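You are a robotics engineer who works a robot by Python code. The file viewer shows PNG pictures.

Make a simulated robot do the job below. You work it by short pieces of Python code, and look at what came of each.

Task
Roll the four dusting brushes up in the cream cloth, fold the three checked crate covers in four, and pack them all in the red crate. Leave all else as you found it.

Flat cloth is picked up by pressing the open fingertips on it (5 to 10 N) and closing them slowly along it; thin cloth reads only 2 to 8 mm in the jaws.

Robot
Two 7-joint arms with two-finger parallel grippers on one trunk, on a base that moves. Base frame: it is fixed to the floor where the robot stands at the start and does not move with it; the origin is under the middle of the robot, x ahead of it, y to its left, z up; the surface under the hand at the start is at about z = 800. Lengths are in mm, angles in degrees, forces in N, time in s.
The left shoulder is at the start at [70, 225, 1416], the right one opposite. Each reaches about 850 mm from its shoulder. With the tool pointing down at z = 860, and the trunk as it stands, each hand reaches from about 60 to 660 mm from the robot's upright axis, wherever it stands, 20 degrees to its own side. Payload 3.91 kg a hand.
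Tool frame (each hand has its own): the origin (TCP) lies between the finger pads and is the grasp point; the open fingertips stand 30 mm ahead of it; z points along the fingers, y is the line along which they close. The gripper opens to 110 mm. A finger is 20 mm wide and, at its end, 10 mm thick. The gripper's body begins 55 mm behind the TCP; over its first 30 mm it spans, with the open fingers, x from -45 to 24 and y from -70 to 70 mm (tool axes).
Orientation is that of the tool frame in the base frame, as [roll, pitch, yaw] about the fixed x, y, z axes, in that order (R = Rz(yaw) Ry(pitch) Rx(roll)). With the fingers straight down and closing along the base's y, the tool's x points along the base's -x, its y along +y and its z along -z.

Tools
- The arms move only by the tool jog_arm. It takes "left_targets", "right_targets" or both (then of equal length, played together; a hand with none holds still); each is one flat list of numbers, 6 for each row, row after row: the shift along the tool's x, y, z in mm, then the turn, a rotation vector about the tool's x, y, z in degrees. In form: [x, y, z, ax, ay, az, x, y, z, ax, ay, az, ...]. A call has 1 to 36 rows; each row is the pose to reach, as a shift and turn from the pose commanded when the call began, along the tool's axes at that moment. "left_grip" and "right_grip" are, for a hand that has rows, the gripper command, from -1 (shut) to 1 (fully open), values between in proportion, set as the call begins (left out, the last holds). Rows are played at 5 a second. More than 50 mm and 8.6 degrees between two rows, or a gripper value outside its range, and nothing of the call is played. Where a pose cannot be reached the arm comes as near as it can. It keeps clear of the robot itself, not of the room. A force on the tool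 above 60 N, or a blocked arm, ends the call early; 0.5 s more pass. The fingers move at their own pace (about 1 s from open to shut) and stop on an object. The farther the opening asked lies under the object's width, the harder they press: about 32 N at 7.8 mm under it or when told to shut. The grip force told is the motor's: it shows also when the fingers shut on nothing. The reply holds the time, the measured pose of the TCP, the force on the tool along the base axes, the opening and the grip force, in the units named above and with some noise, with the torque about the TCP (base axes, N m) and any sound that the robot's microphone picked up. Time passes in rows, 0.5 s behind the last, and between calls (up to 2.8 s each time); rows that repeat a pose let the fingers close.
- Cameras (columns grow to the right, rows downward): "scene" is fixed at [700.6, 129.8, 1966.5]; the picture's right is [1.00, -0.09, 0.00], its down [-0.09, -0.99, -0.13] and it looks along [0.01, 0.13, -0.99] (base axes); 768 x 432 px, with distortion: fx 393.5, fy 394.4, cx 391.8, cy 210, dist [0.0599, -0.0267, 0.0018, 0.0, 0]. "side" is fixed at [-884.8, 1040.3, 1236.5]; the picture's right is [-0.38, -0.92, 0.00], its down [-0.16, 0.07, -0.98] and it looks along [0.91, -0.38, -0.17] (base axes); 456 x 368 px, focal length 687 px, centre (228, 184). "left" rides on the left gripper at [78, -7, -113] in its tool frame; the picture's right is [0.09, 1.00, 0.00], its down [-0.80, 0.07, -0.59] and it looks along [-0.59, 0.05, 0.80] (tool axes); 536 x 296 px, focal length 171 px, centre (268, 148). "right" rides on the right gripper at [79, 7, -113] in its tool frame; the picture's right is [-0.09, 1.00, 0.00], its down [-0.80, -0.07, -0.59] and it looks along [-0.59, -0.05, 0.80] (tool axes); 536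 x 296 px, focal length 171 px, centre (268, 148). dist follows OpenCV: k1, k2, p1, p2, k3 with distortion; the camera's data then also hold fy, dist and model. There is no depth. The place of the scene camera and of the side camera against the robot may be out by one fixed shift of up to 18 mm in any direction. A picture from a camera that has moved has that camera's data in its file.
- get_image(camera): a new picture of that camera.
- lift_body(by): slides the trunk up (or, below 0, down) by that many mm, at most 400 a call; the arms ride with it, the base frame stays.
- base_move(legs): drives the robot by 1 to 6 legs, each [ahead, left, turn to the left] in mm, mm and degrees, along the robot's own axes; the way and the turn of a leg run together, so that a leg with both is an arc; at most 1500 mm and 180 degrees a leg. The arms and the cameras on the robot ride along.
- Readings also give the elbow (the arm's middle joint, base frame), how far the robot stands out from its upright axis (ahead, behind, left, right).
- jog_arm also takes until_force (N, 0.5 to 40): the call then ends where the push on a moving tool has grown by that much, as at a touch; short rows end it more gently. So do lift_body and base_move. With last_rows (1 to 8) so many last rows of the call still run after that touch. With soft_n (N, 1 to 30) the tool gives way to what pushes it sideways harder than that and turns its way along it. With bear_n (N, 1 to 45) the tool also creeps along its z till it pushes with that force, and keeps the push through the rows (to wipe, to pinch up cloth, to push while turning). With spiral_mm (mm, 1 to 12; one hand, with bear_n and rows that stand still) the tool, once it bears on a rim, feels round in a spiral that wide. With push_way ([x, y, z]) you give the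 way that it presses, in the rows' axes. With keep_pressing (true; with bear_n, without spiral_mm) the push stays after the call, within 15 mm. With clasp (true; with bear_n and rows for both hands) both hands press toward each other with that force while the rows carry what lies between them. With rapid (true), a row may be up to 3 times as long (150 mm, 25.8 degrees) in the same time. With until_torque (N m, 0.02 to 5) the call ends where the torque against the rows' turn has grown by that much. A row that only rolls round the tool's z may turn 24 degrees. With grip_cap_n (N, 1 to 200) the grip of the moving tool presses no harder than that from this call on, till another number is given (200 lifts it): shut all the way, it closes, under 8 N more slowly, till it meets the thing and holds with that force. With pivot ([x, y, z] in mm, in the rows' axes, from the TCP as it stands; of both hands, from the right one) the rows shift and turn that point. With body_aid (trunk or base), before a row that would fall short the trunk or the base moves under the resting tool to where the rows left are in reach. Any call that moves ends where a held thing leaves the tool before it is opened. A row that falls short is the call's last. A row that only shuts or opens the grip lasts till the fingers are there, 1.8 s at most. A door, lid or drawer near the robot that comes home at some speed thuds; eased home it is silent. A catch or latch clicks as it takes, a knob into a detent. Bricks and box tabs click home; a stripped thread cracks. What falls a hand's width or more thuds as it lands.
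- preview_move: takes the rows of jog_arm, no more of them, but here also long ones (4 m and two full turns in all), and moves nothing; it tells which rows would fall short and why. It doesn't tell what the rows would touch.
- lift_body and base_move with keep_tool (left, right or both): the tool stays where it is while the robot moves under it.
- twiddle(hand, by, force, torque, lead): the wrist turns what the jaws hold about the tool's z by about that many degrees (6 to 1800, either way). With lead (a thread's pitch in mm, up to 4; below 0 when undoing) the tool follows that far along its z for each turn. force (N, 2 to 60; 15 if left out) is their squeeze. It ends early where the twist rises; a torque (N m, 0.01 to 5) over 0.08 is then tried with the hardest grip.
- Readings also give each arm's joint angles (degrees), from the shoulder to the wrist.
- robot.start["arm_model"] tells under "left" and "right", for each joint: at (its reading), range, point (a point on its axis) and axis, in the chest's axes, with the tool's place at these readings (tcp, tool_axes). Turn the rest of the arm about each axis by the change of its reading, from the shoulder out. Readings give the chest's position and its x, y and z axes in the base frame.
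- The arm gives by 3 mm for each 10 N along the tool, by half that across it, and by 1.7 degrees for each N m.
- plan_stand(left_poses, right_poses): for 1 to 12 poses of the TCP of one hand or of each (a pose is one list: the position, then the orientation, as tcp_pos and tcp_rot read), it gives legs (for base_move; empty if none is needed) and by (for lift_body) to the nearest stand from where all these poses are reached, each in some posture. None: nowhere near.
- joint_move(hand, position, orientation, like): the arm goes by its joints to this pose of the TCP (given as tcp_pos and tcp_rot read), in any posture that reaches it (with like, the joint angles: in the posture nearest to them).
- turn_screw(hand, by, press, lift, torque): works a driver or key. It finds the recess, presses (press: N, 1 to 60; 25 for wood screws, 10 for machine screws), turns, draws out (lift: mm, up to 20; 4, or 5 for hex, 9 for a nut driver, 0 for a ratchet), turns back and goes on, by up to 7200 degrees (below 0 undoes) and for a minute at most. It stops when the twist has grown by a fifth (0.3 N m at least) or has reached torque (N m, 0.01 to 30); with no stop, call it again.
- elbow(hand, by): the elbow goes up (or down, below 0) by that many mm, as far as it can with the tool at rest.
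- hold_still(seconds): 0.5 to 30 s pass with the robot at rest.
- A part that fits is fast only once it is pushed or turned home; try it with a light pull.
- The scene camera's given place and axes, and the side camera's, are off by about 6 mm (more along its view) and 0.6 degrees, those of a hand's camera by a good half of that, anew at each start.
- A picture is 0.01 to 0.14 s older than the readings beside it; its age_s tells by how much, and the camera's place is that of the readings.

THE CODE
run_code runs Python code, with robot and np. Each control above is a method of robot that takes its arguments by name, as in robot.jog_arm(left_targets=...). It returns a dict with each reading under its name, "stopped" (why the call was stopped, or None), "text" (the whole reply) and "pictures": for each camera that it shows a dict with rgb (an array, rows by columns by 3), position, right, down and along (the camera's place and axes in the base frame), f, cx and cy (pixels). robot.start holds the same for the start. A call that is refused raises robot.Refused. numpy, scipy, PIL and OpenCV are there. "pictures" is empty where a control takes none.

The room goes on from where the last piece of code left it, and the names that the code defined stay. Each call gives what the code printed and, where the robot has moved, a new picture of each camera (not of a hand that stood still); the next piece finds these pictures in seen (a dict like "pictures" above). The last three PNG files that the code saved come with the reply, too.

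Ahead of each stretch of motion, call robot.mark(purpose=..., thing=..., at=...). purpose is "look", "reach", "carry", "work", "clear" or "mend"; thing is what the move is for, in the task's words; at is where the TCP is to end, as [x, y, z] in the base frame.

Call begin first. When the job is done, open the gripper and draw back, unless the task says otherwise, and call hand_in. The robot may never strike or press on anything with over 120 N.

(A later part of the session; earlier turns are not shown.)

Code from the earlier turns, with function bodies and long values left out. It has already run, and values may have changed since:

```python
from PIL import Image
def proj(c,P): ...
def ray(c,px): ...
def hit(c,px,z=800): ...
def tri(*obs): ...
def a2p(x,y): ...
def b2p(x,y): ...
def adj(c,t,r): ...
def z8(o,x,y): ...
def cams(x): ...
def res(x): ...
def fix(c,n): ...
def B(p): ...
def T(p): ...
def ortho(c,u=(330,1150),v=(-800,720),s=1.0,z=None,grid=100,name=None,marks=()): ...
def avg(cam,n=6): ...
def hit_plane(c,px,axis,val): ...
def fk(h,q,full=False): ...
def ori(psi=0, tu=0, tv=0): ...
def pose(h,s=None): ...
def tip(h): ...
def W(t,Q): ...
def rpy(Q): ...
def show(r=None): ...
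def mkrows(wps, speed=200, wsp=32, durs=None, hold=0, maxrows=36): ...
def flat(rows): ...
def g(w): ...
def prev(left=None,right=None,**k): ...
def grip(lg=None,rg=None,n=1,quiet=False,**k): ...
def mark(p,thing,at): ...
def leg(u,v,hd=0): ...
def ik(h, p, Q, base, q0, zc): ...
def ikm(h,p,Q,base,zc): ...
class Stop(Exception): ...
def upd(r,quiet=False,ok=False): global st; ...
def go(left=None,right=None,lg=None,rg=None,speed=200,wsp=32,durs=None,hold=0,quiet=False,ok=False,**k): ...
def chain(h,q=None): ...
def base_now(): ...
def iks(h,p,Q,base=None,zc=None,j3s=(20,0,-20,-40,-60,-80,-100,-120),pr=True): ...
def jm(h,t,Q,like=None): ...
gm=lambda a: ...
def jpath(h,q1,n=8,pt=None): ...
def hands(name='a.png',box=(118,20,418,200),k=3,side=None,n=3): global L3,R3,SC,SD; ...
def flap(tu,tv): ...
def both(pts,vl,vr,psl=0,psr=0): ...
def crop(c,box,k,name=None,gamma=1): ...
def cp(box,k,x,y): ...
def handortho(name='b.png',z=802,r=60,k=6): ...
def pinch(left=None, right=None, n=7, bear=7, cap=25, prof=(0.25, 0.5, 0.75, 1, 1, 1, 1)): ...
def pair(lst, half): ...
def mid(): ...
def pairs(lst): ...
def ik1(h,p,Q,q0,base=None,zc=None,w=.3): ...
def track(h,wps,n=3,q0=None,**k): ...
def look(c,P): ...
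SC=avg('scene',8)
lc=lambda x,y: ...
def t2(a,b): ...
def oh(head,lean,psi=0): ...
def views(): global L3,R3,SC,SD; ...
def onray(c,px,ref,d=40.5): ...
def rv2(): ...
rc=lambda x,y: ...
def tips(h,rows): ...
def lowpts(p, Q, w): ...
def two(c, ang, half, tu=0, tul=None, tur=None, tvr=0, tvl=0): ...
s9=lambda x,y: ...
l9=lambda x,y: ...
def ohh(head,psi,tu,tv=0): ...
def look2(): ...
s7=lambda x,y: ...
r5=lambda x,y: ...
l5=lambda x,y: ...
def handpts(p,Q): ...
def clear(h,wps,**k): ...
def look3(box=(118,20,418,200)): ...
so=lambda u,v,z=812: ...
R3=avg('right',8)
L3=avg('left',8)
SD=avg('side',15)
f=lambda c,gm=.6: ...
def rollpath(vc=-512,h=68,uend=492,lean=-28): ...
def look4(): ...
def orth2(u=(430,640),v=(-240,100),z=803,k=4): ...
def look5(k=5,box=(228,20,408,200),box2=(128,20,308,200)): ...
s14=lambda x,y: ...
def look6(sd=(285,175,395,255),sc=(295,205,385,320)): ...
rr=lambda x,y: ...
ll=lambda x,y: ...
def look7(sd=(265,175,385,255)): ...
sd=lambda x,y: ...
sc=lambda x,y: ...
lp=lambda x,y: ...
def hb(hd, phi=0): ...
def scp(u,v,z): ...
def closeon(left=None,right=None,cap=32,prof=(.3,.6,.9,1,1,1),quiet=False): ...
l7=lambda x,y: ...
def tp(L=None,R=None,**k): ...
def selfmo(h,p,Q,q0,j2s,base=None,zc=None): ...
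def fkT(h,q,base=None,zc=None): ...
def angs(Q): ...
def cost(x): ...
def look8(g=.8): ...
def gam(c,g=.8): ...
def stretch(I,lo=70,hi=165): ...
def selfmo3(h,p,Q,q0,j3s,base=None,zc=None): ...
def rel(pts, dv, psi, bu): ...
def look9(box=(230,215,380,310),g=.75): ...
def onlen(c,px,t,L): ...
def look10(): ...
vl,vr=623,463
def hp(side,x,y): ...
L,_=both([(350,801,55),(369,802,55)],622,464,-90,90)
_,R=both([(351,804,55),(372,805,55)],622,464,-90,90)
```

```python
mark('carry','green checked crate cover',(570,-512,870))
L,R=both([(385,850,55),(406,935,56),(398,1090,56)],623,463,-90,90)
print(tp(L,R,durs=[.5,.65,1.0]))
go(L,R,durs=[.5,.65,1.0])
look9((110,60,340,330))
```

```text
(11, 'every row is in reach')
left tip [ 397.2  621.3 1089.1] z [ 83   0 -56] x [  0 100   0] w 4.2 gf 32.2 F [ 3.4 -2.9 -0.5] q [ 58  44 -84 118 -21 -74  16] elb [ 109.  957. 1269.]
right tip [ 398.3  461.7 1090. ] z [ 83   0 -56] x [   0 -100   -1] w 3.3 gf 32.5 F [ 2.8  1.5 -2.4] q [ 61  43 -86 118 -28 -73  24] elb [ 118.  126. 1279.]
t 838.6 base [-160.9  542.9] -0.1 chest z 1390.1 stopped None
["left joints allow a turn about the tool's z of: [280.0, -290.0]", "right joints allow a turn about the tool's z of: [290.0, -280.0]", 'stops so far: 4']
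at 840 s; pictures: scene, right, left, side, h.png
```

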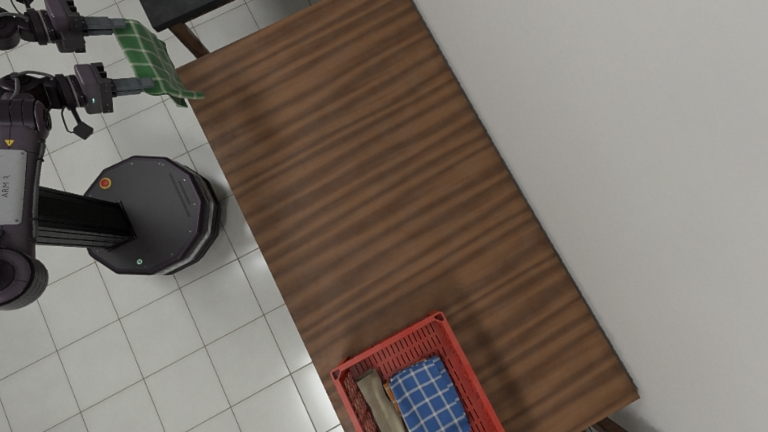

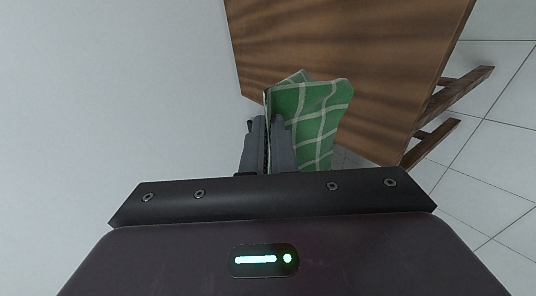

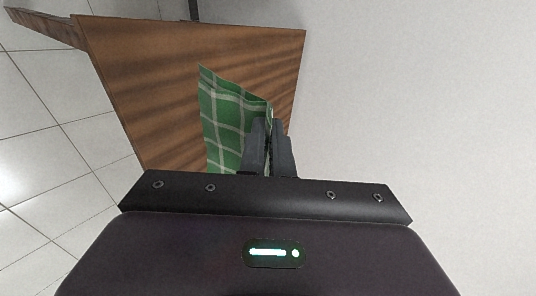

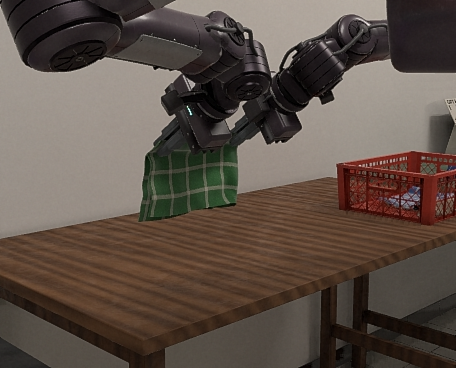

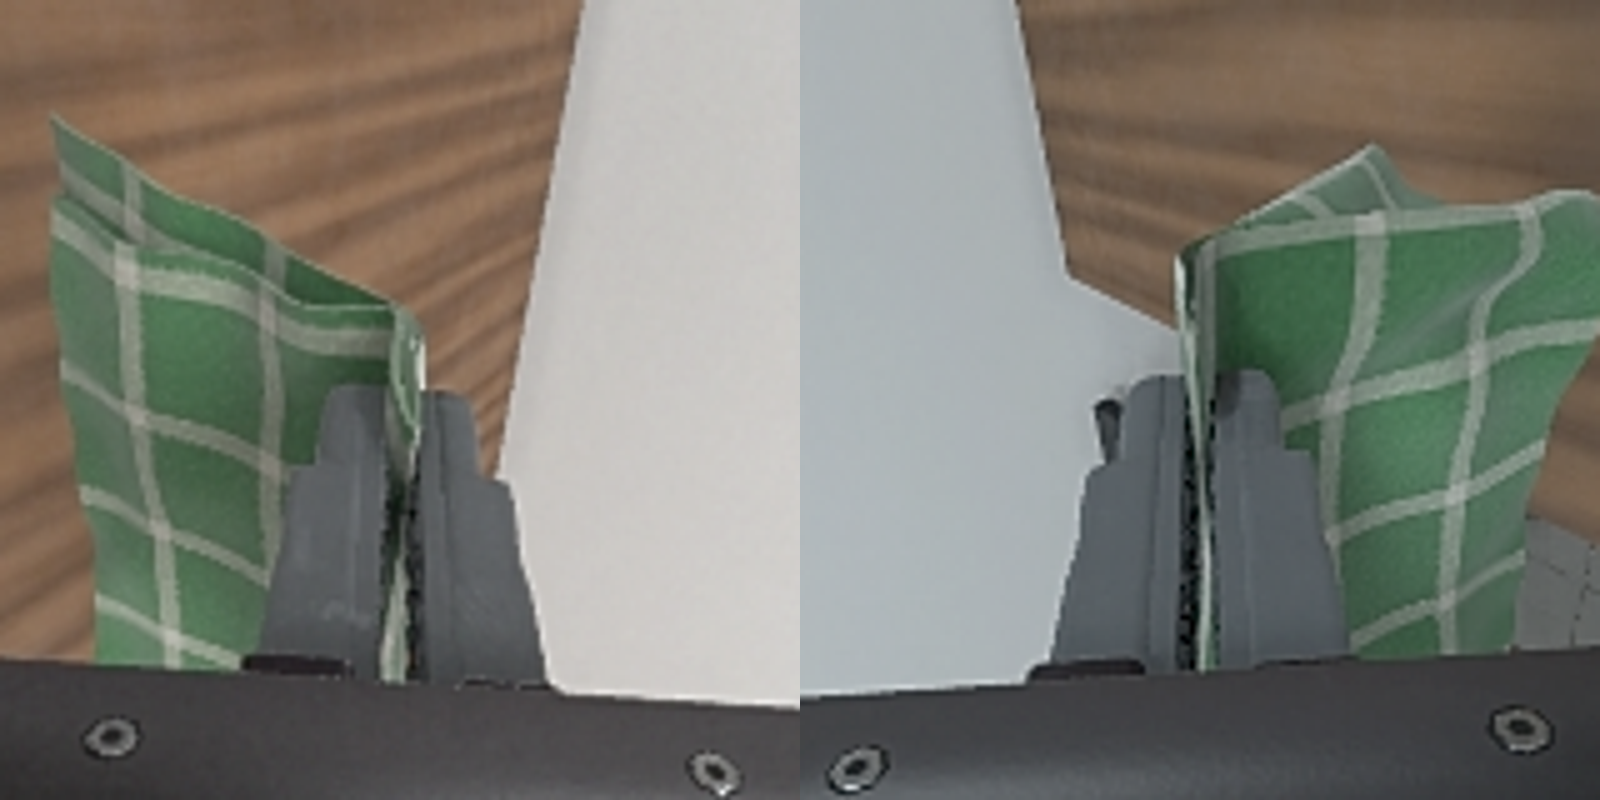

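```python
upd(robot.base_move(legs=[leg(140,-503,0)]))
look9((300,40,456,240))
ortho(SC,(430,800),(-700,-290),3,z=970,grid=50,name='o.png')
```

```text
left tip [ 697.4 -410.  1089.4] z [ 83   1 -56] x [ -1 100   1] w 4.2 gf 32.4 F [ 2.4 -3.5 -0.5] q [ 58  44 -84 118 -22 -74  16] elb [ 407.  -74. 1269.]
right tip [ 699.9 -569.6 1089.4] z [ 83   1 -56] x [   1 -100   -1] w 3.3 gf 32.0 F [ 2.5  3.1 -1.2] q [ 61  43 -86 117 -28 -73  24] elb [ 420. -905. 1279.]
t 845.5 base [ 141.3 -489.4] 0.4 chest z 1390.1 stopped None
['stops so far: 4']
at 846 s; pictures: scene, right, left, side, h.png, c.png, o.png
```

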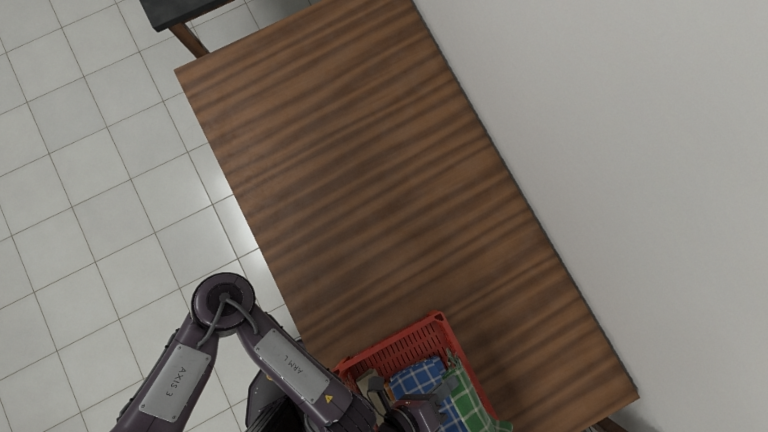

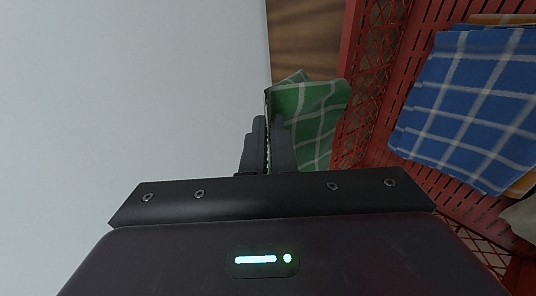

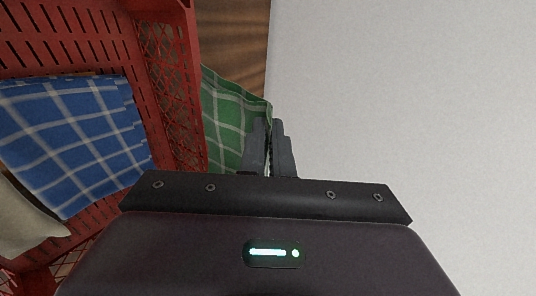

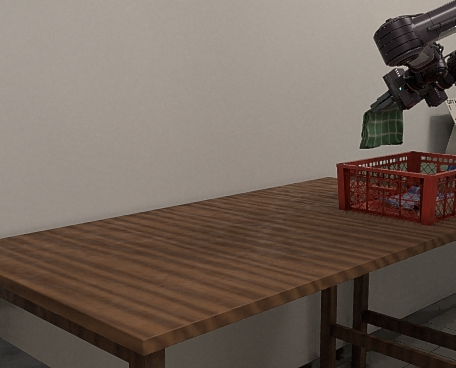

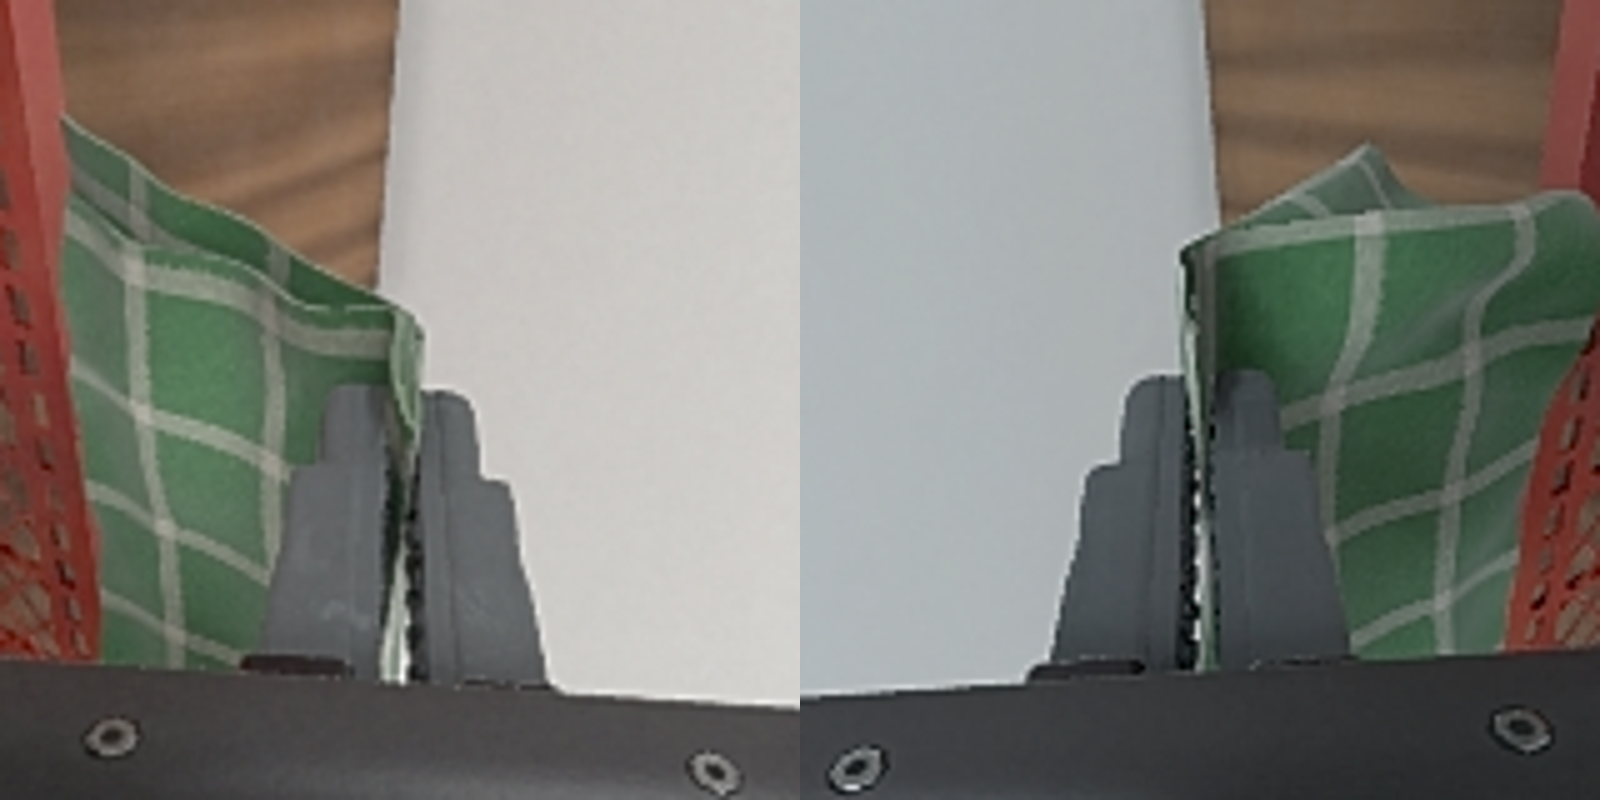

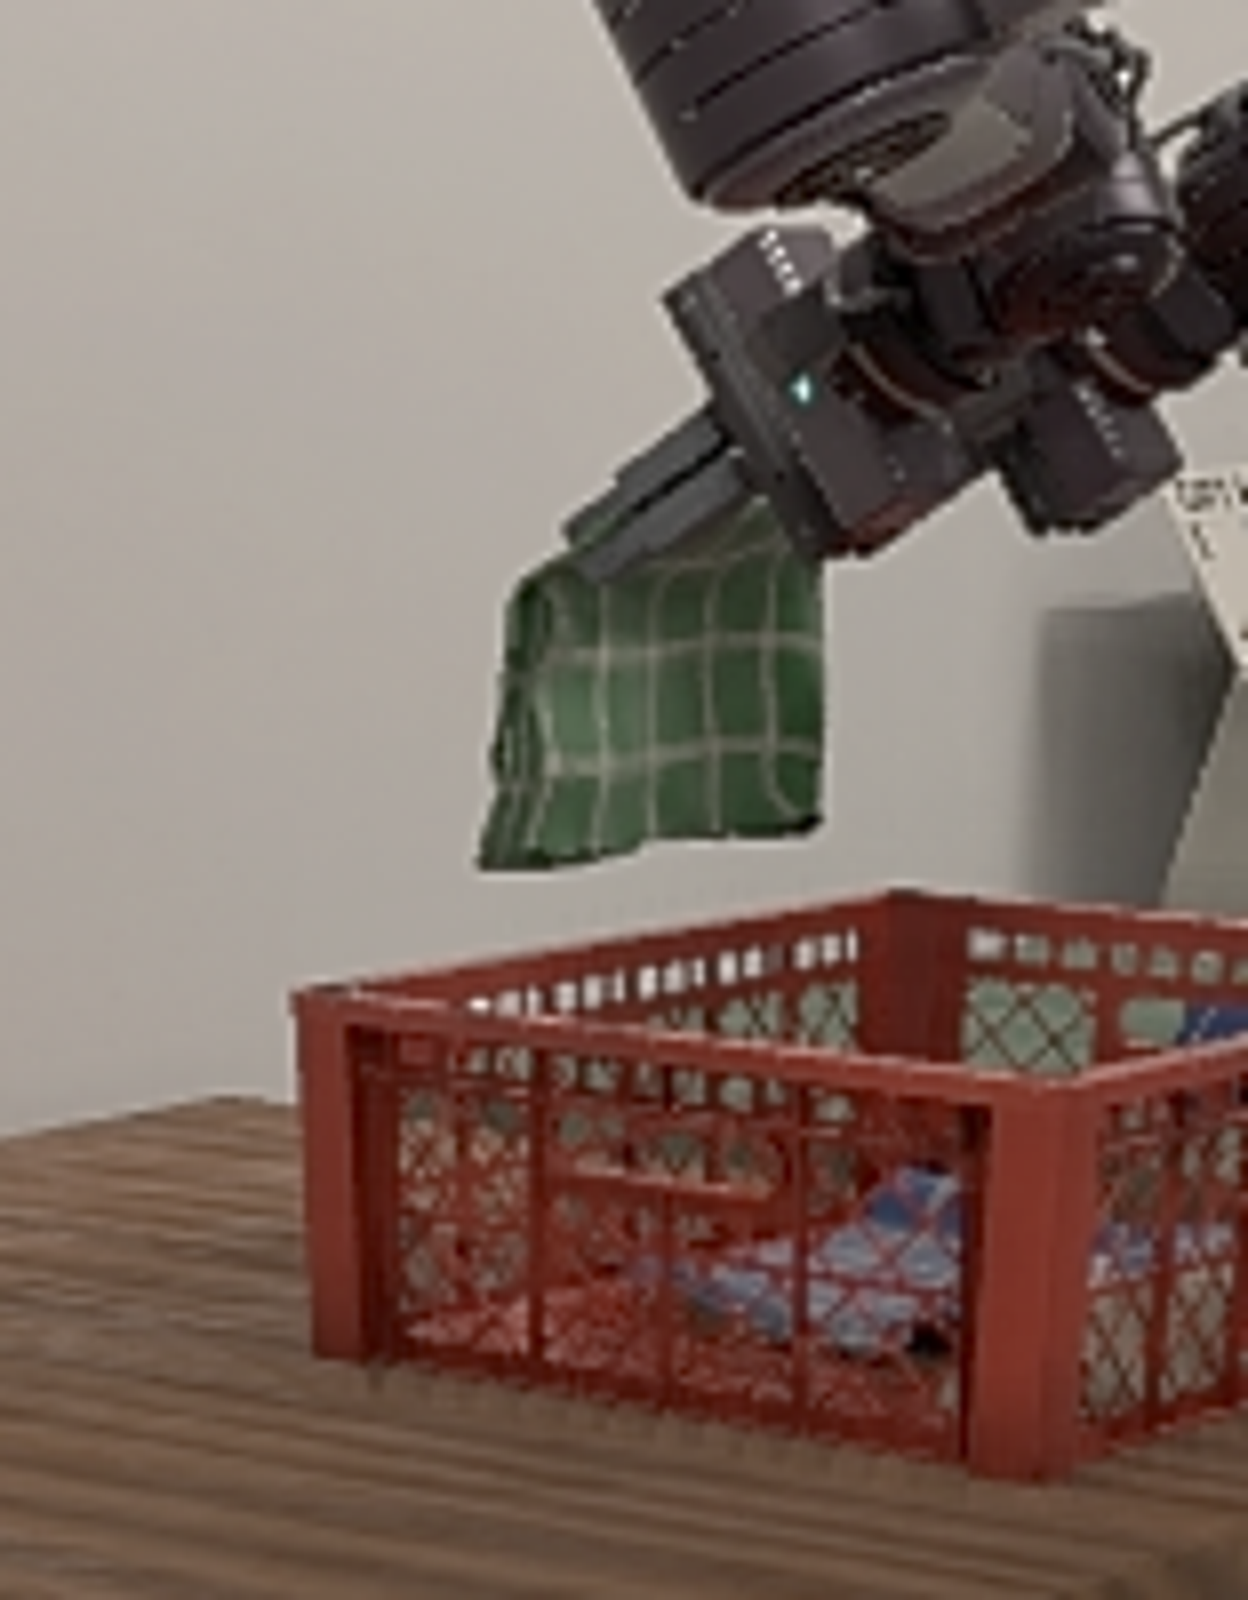

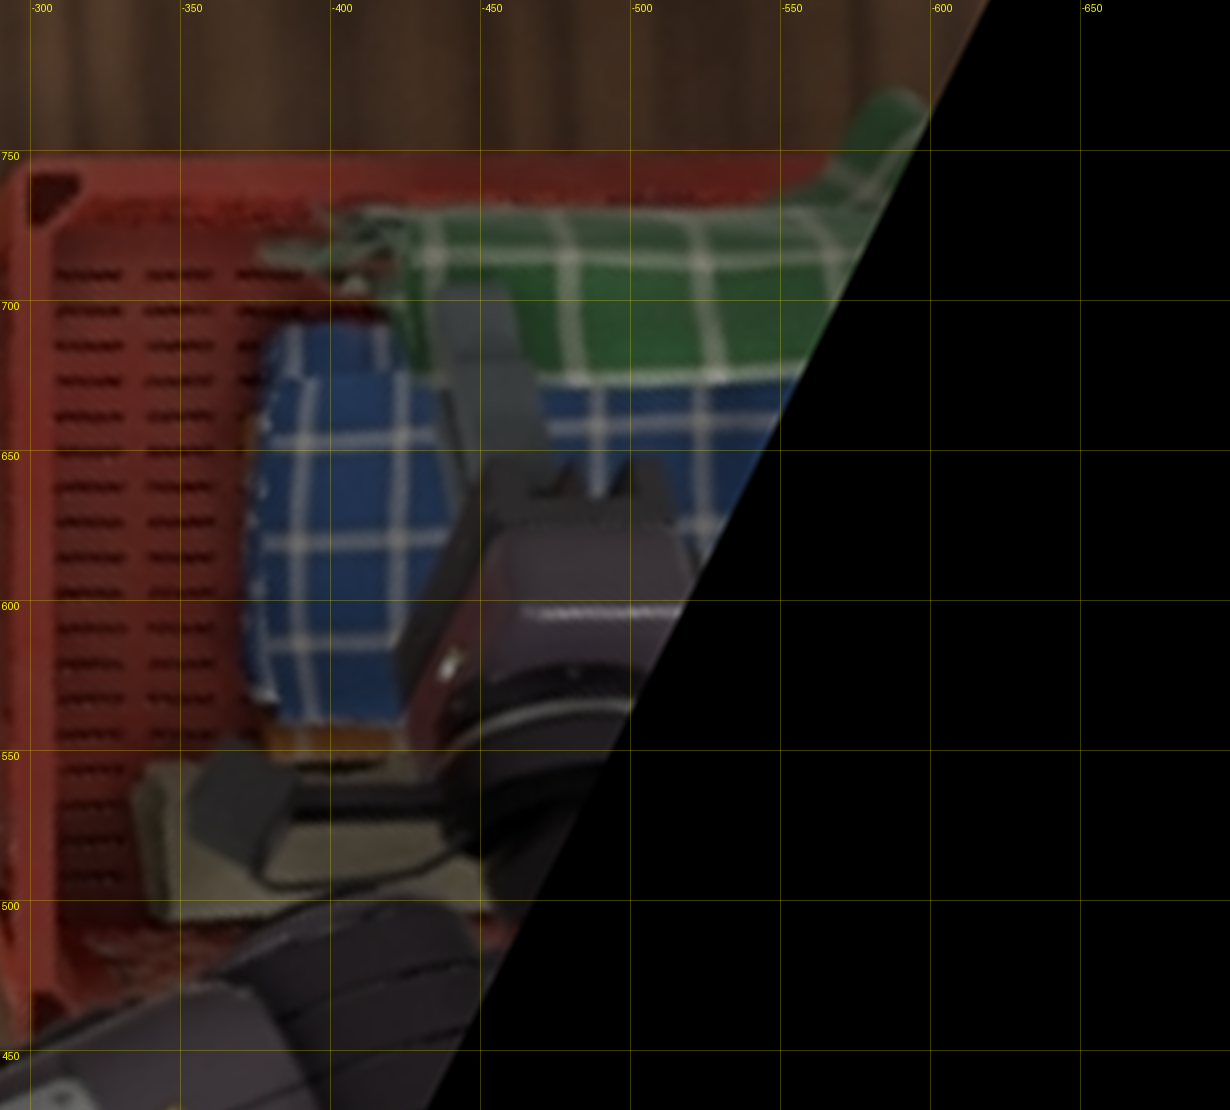

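```python
def sp(x,y): return (300+x/8,40+y/8)
for nm,p,vs in (('peak',(930,1168),(-500,-560,-620)),('blue far-left',(640,1265),(-410,)),('blue near-left',(1000,1310),(-410,)),('green L bottom',(480,866),(-380,)),('green R bottom',(818,822),(-590,-600))):
    print(nm,[hit_plane(SD,sp(*p),1,v).round(0) for v in vs])
crop(SD,(340,150,456,230),14,'c.png',.7)
I=Image.new('RGB',(1800,1000));I.paste(crop(L3,(0,20,225,270),4,None,.7),(0,0));I.paste(crop(R3,(311,0,536,250),4,None,.7),(900,0));I.save('b.png')
```

```text
peak [array([ 598., -500.,  863.]), array([ 632., -560.,  851.]), array([ 667., -620.,  839.])]
blue far-left [array([ 662., -410.,  830.])]
blue near-left [array([ 516., -410.,  834.])]
green L bottom [array([ 717., -380.,  975.])]
green R bottom [array([ 705., -590.,  975.]), array([ 711., -600.,  973.])]
at 846 s; pictures: c.png, b.png
```

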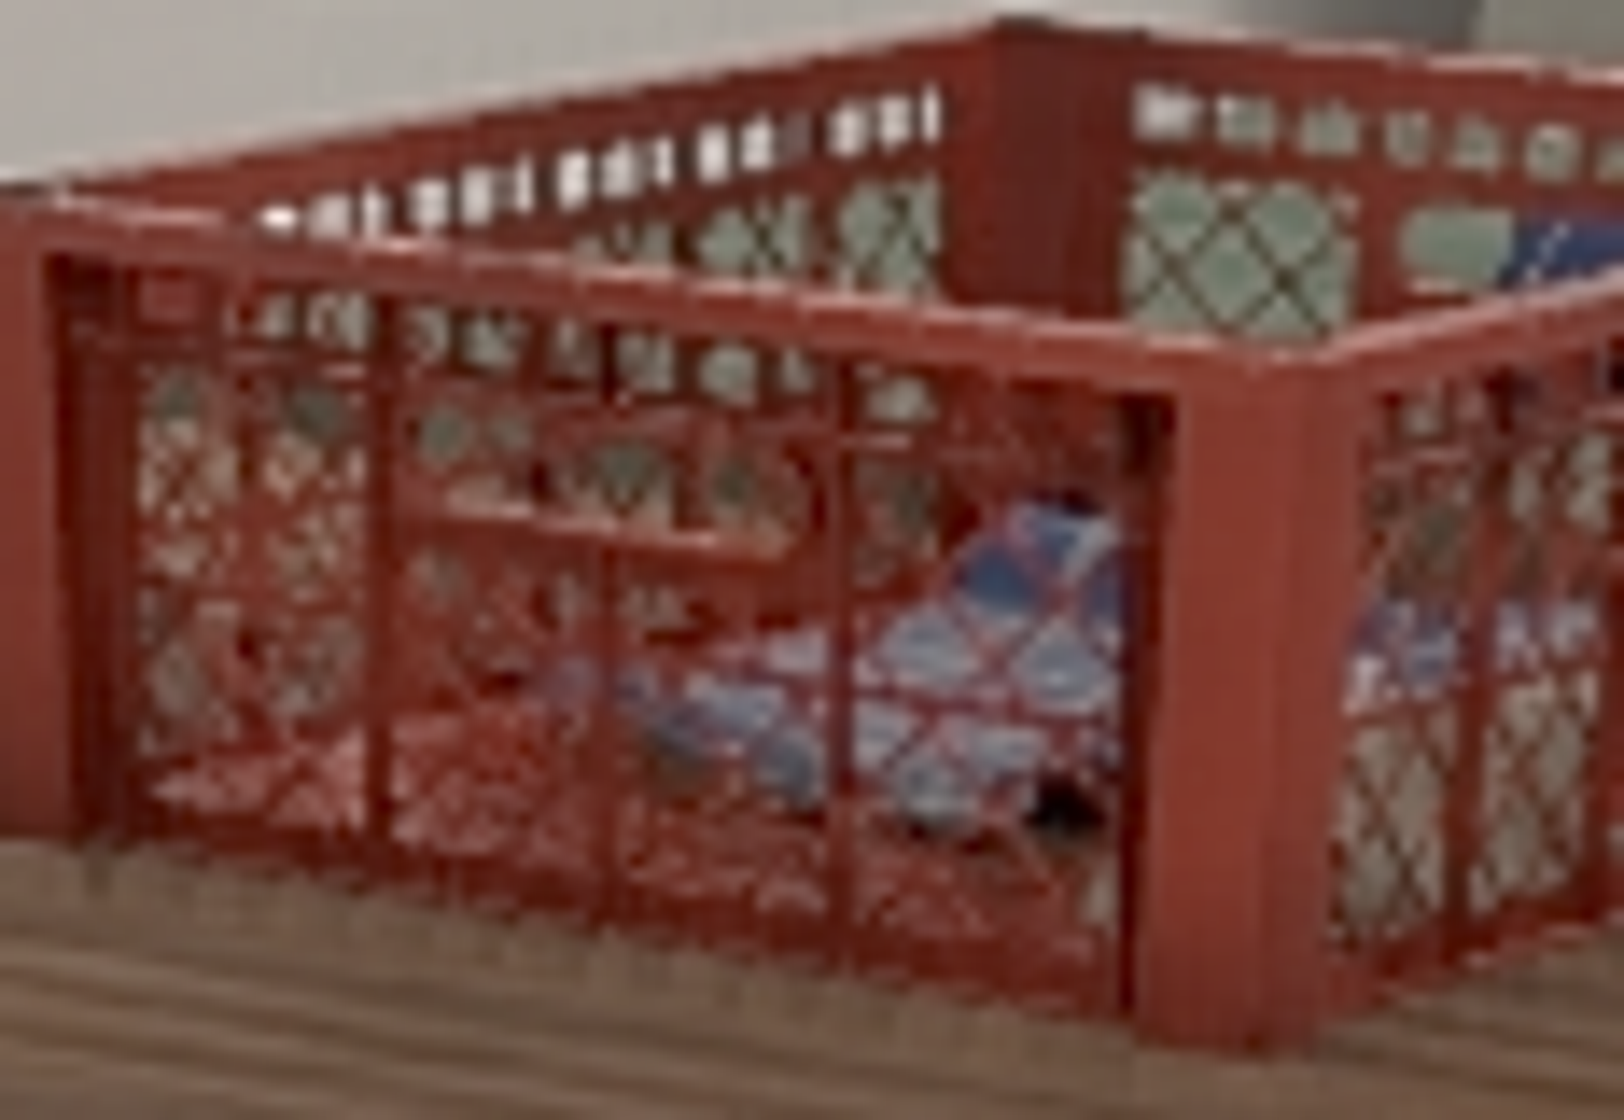

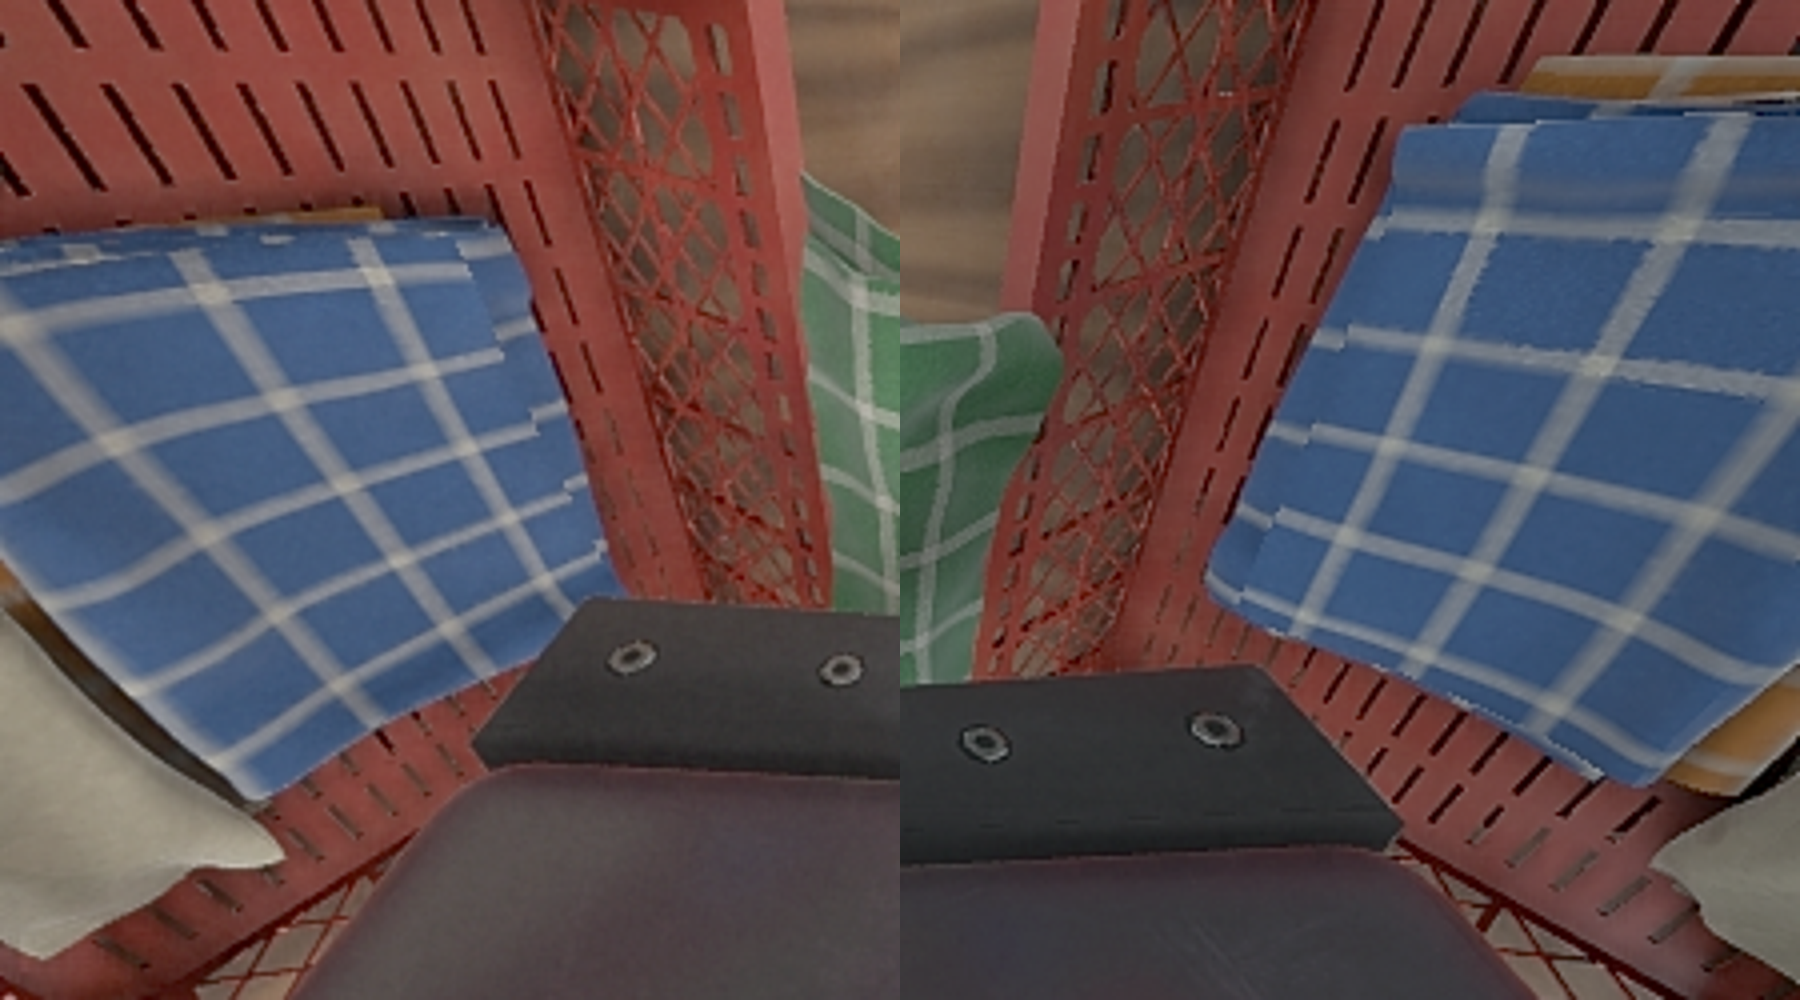

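```python
pts=[(654,1052,56),(660,1012,56),(694,972,56),(686,944,54),(650,904,44),(615,872,34),(593,853,25),(575,848,16)]
du=[.55,.35,.5,.4,.45,.4,.4,.5]
L,R=both(pts,-434,-594,-90,90)
print(tp(L,R,durs=du))
print(clear('left',L,durs=du));print(clear('right',R,durs=du))
```

```text
(18, 'every row is in reach')
[158, 152, 138, 120, 107, 104, 92, 79, 68, 58, 50, 43, 35, 27, 24, 25, 24, 24]
[172, 154, 138, 120, 107, 100, 91, 78, 67, 57, 49, 41, 34, 27, 24, 25, 24, 24]
at 846 s; pictures: scene, side
```

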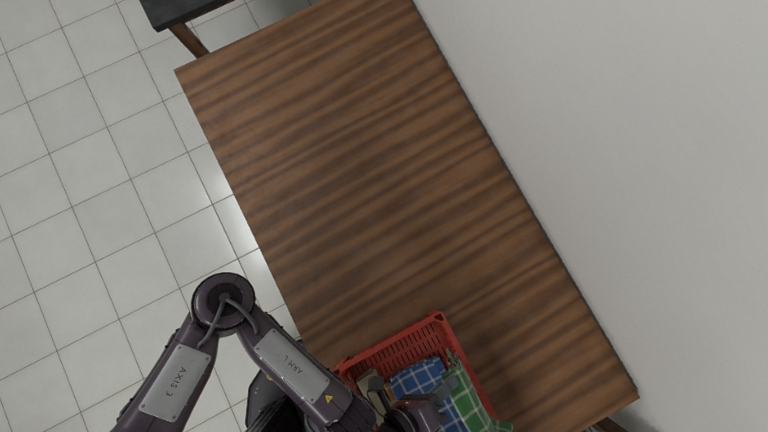

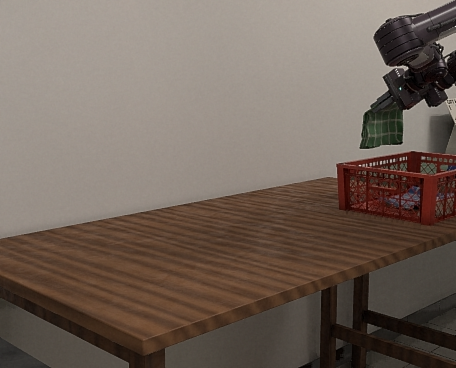

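```python
mark('carry','green checked crate cover',(567,-514,877))
go(L,R,durs=du)
look10()
```

```text
left tip [ 575.7 -432.9  847.3] z [ 28   0 -96] x [  0 100   0] w 4.2 gf 31.9 F [ 1.  0. -3.] q [ 44  27 -82  90 -57 -52  42] elb [ 402. -147. 1192.]
right tip [ 575.5 -592.6  848.2] z [ 27  -1 -96] x [   0 -100    1] w 3.3 gf 31.8 F [ 1.6  2.3 -0.9] q [ 56  33 -97  95 -53 -43  49] elb [ 428. -864. 1240.]
t 850.8 base [ 141.2 -489. ] 0.4 chest z 1390.2 stopped None
["left joints allow a turn about the tool's z of: [260.0, -280.0]", "right joints allow a turn about the tool's z of: [280.0, -250.0]", 'stops so far: 4']
at 851 s; pictures: scene, right, left, side, o.png, b.png
```

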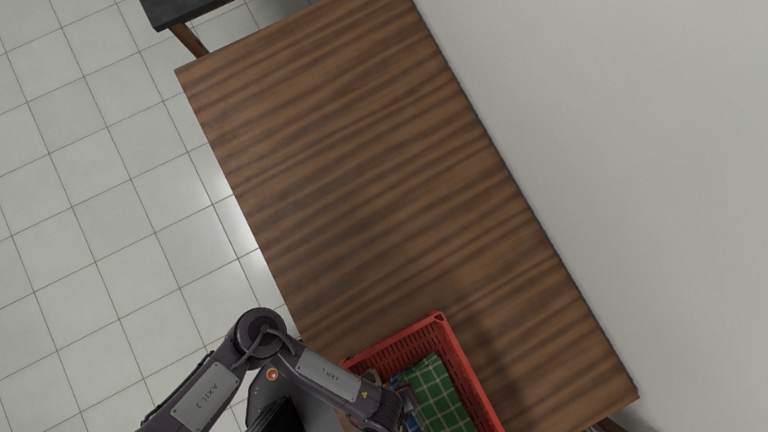

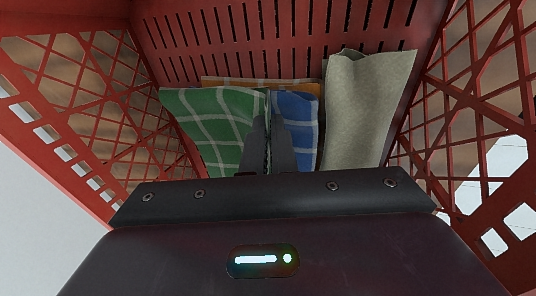

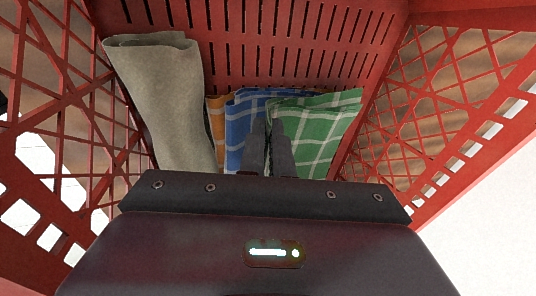

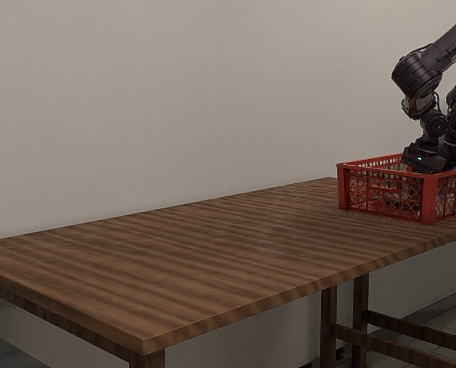

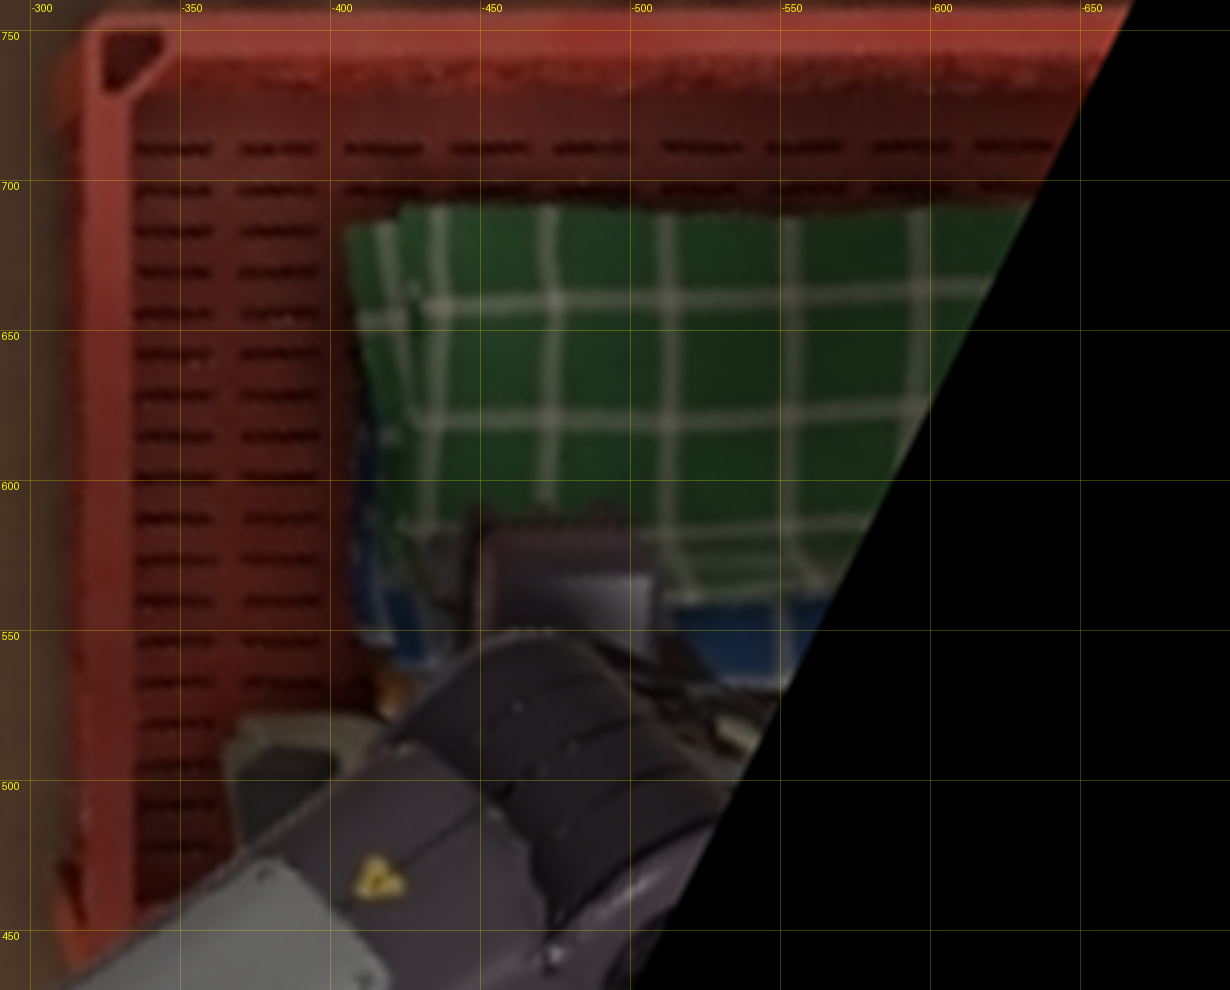

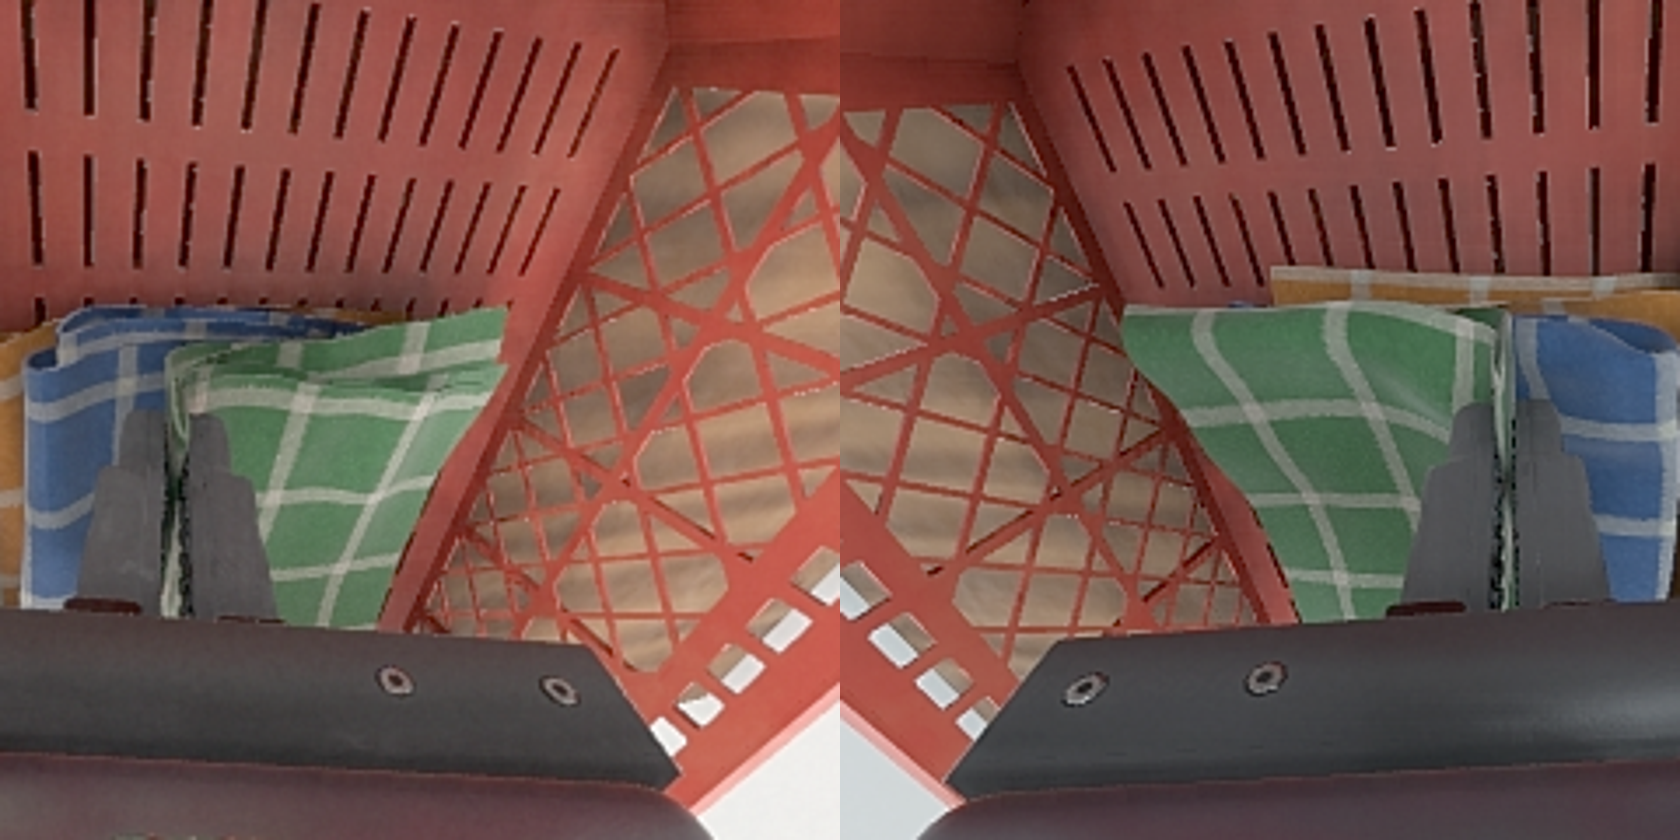

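```python
mark('clear','green checked crate cover',(538,-514,1027))
du=[.55,.3,.3,.45,.5]
L,R=both([(573,848,16),(568,857,16),(563,882,16),(554,945,18),(550,1000,24)],-433,-593,-90,90)
print(clear('left',L,durs=du),clear('right',R,durs=du))
go(L,R,lg=48,rg=48,durs=du)
look3()
```

```text
[23, 23, 22, 21, 20, 22, 39, 64, 85, 105, 117] [24, 23, 22, 21, 20, 22, 39, 64, 85, 105, 117]
left tip [ 549.3 -432.  1000.7] z [ 40   0 -92] x [  0 100   0] w 48.4 gf 0.0 F [ 2.4 -2.5 -1.4] q [ 74  27 -97 118 -84 -44  90] elb [ 475. -148. 1309.]
right tip [ 548.4 -593.3  999.9] z [ 41   0 -91] x [   0 -100    0] w 47.7 gf 0.0 F [ 2.6  1.9 -1.2] q [ 74  37 -98 123 -79 -45  84] elb [ 455. -880. 1316.]
t 854.2 base [ 141.2 -489. ] 0.4 chest z 1389.1 stopped None
["left joints allow a turn about the tool's z of: [290.0, -80.0]", "right joints allow a turn about the tool's z of: [90.0, -280.0]", 'stops so far: 4']
at 854 s; pictures: scene, right, left, side, b.png, o.png
```

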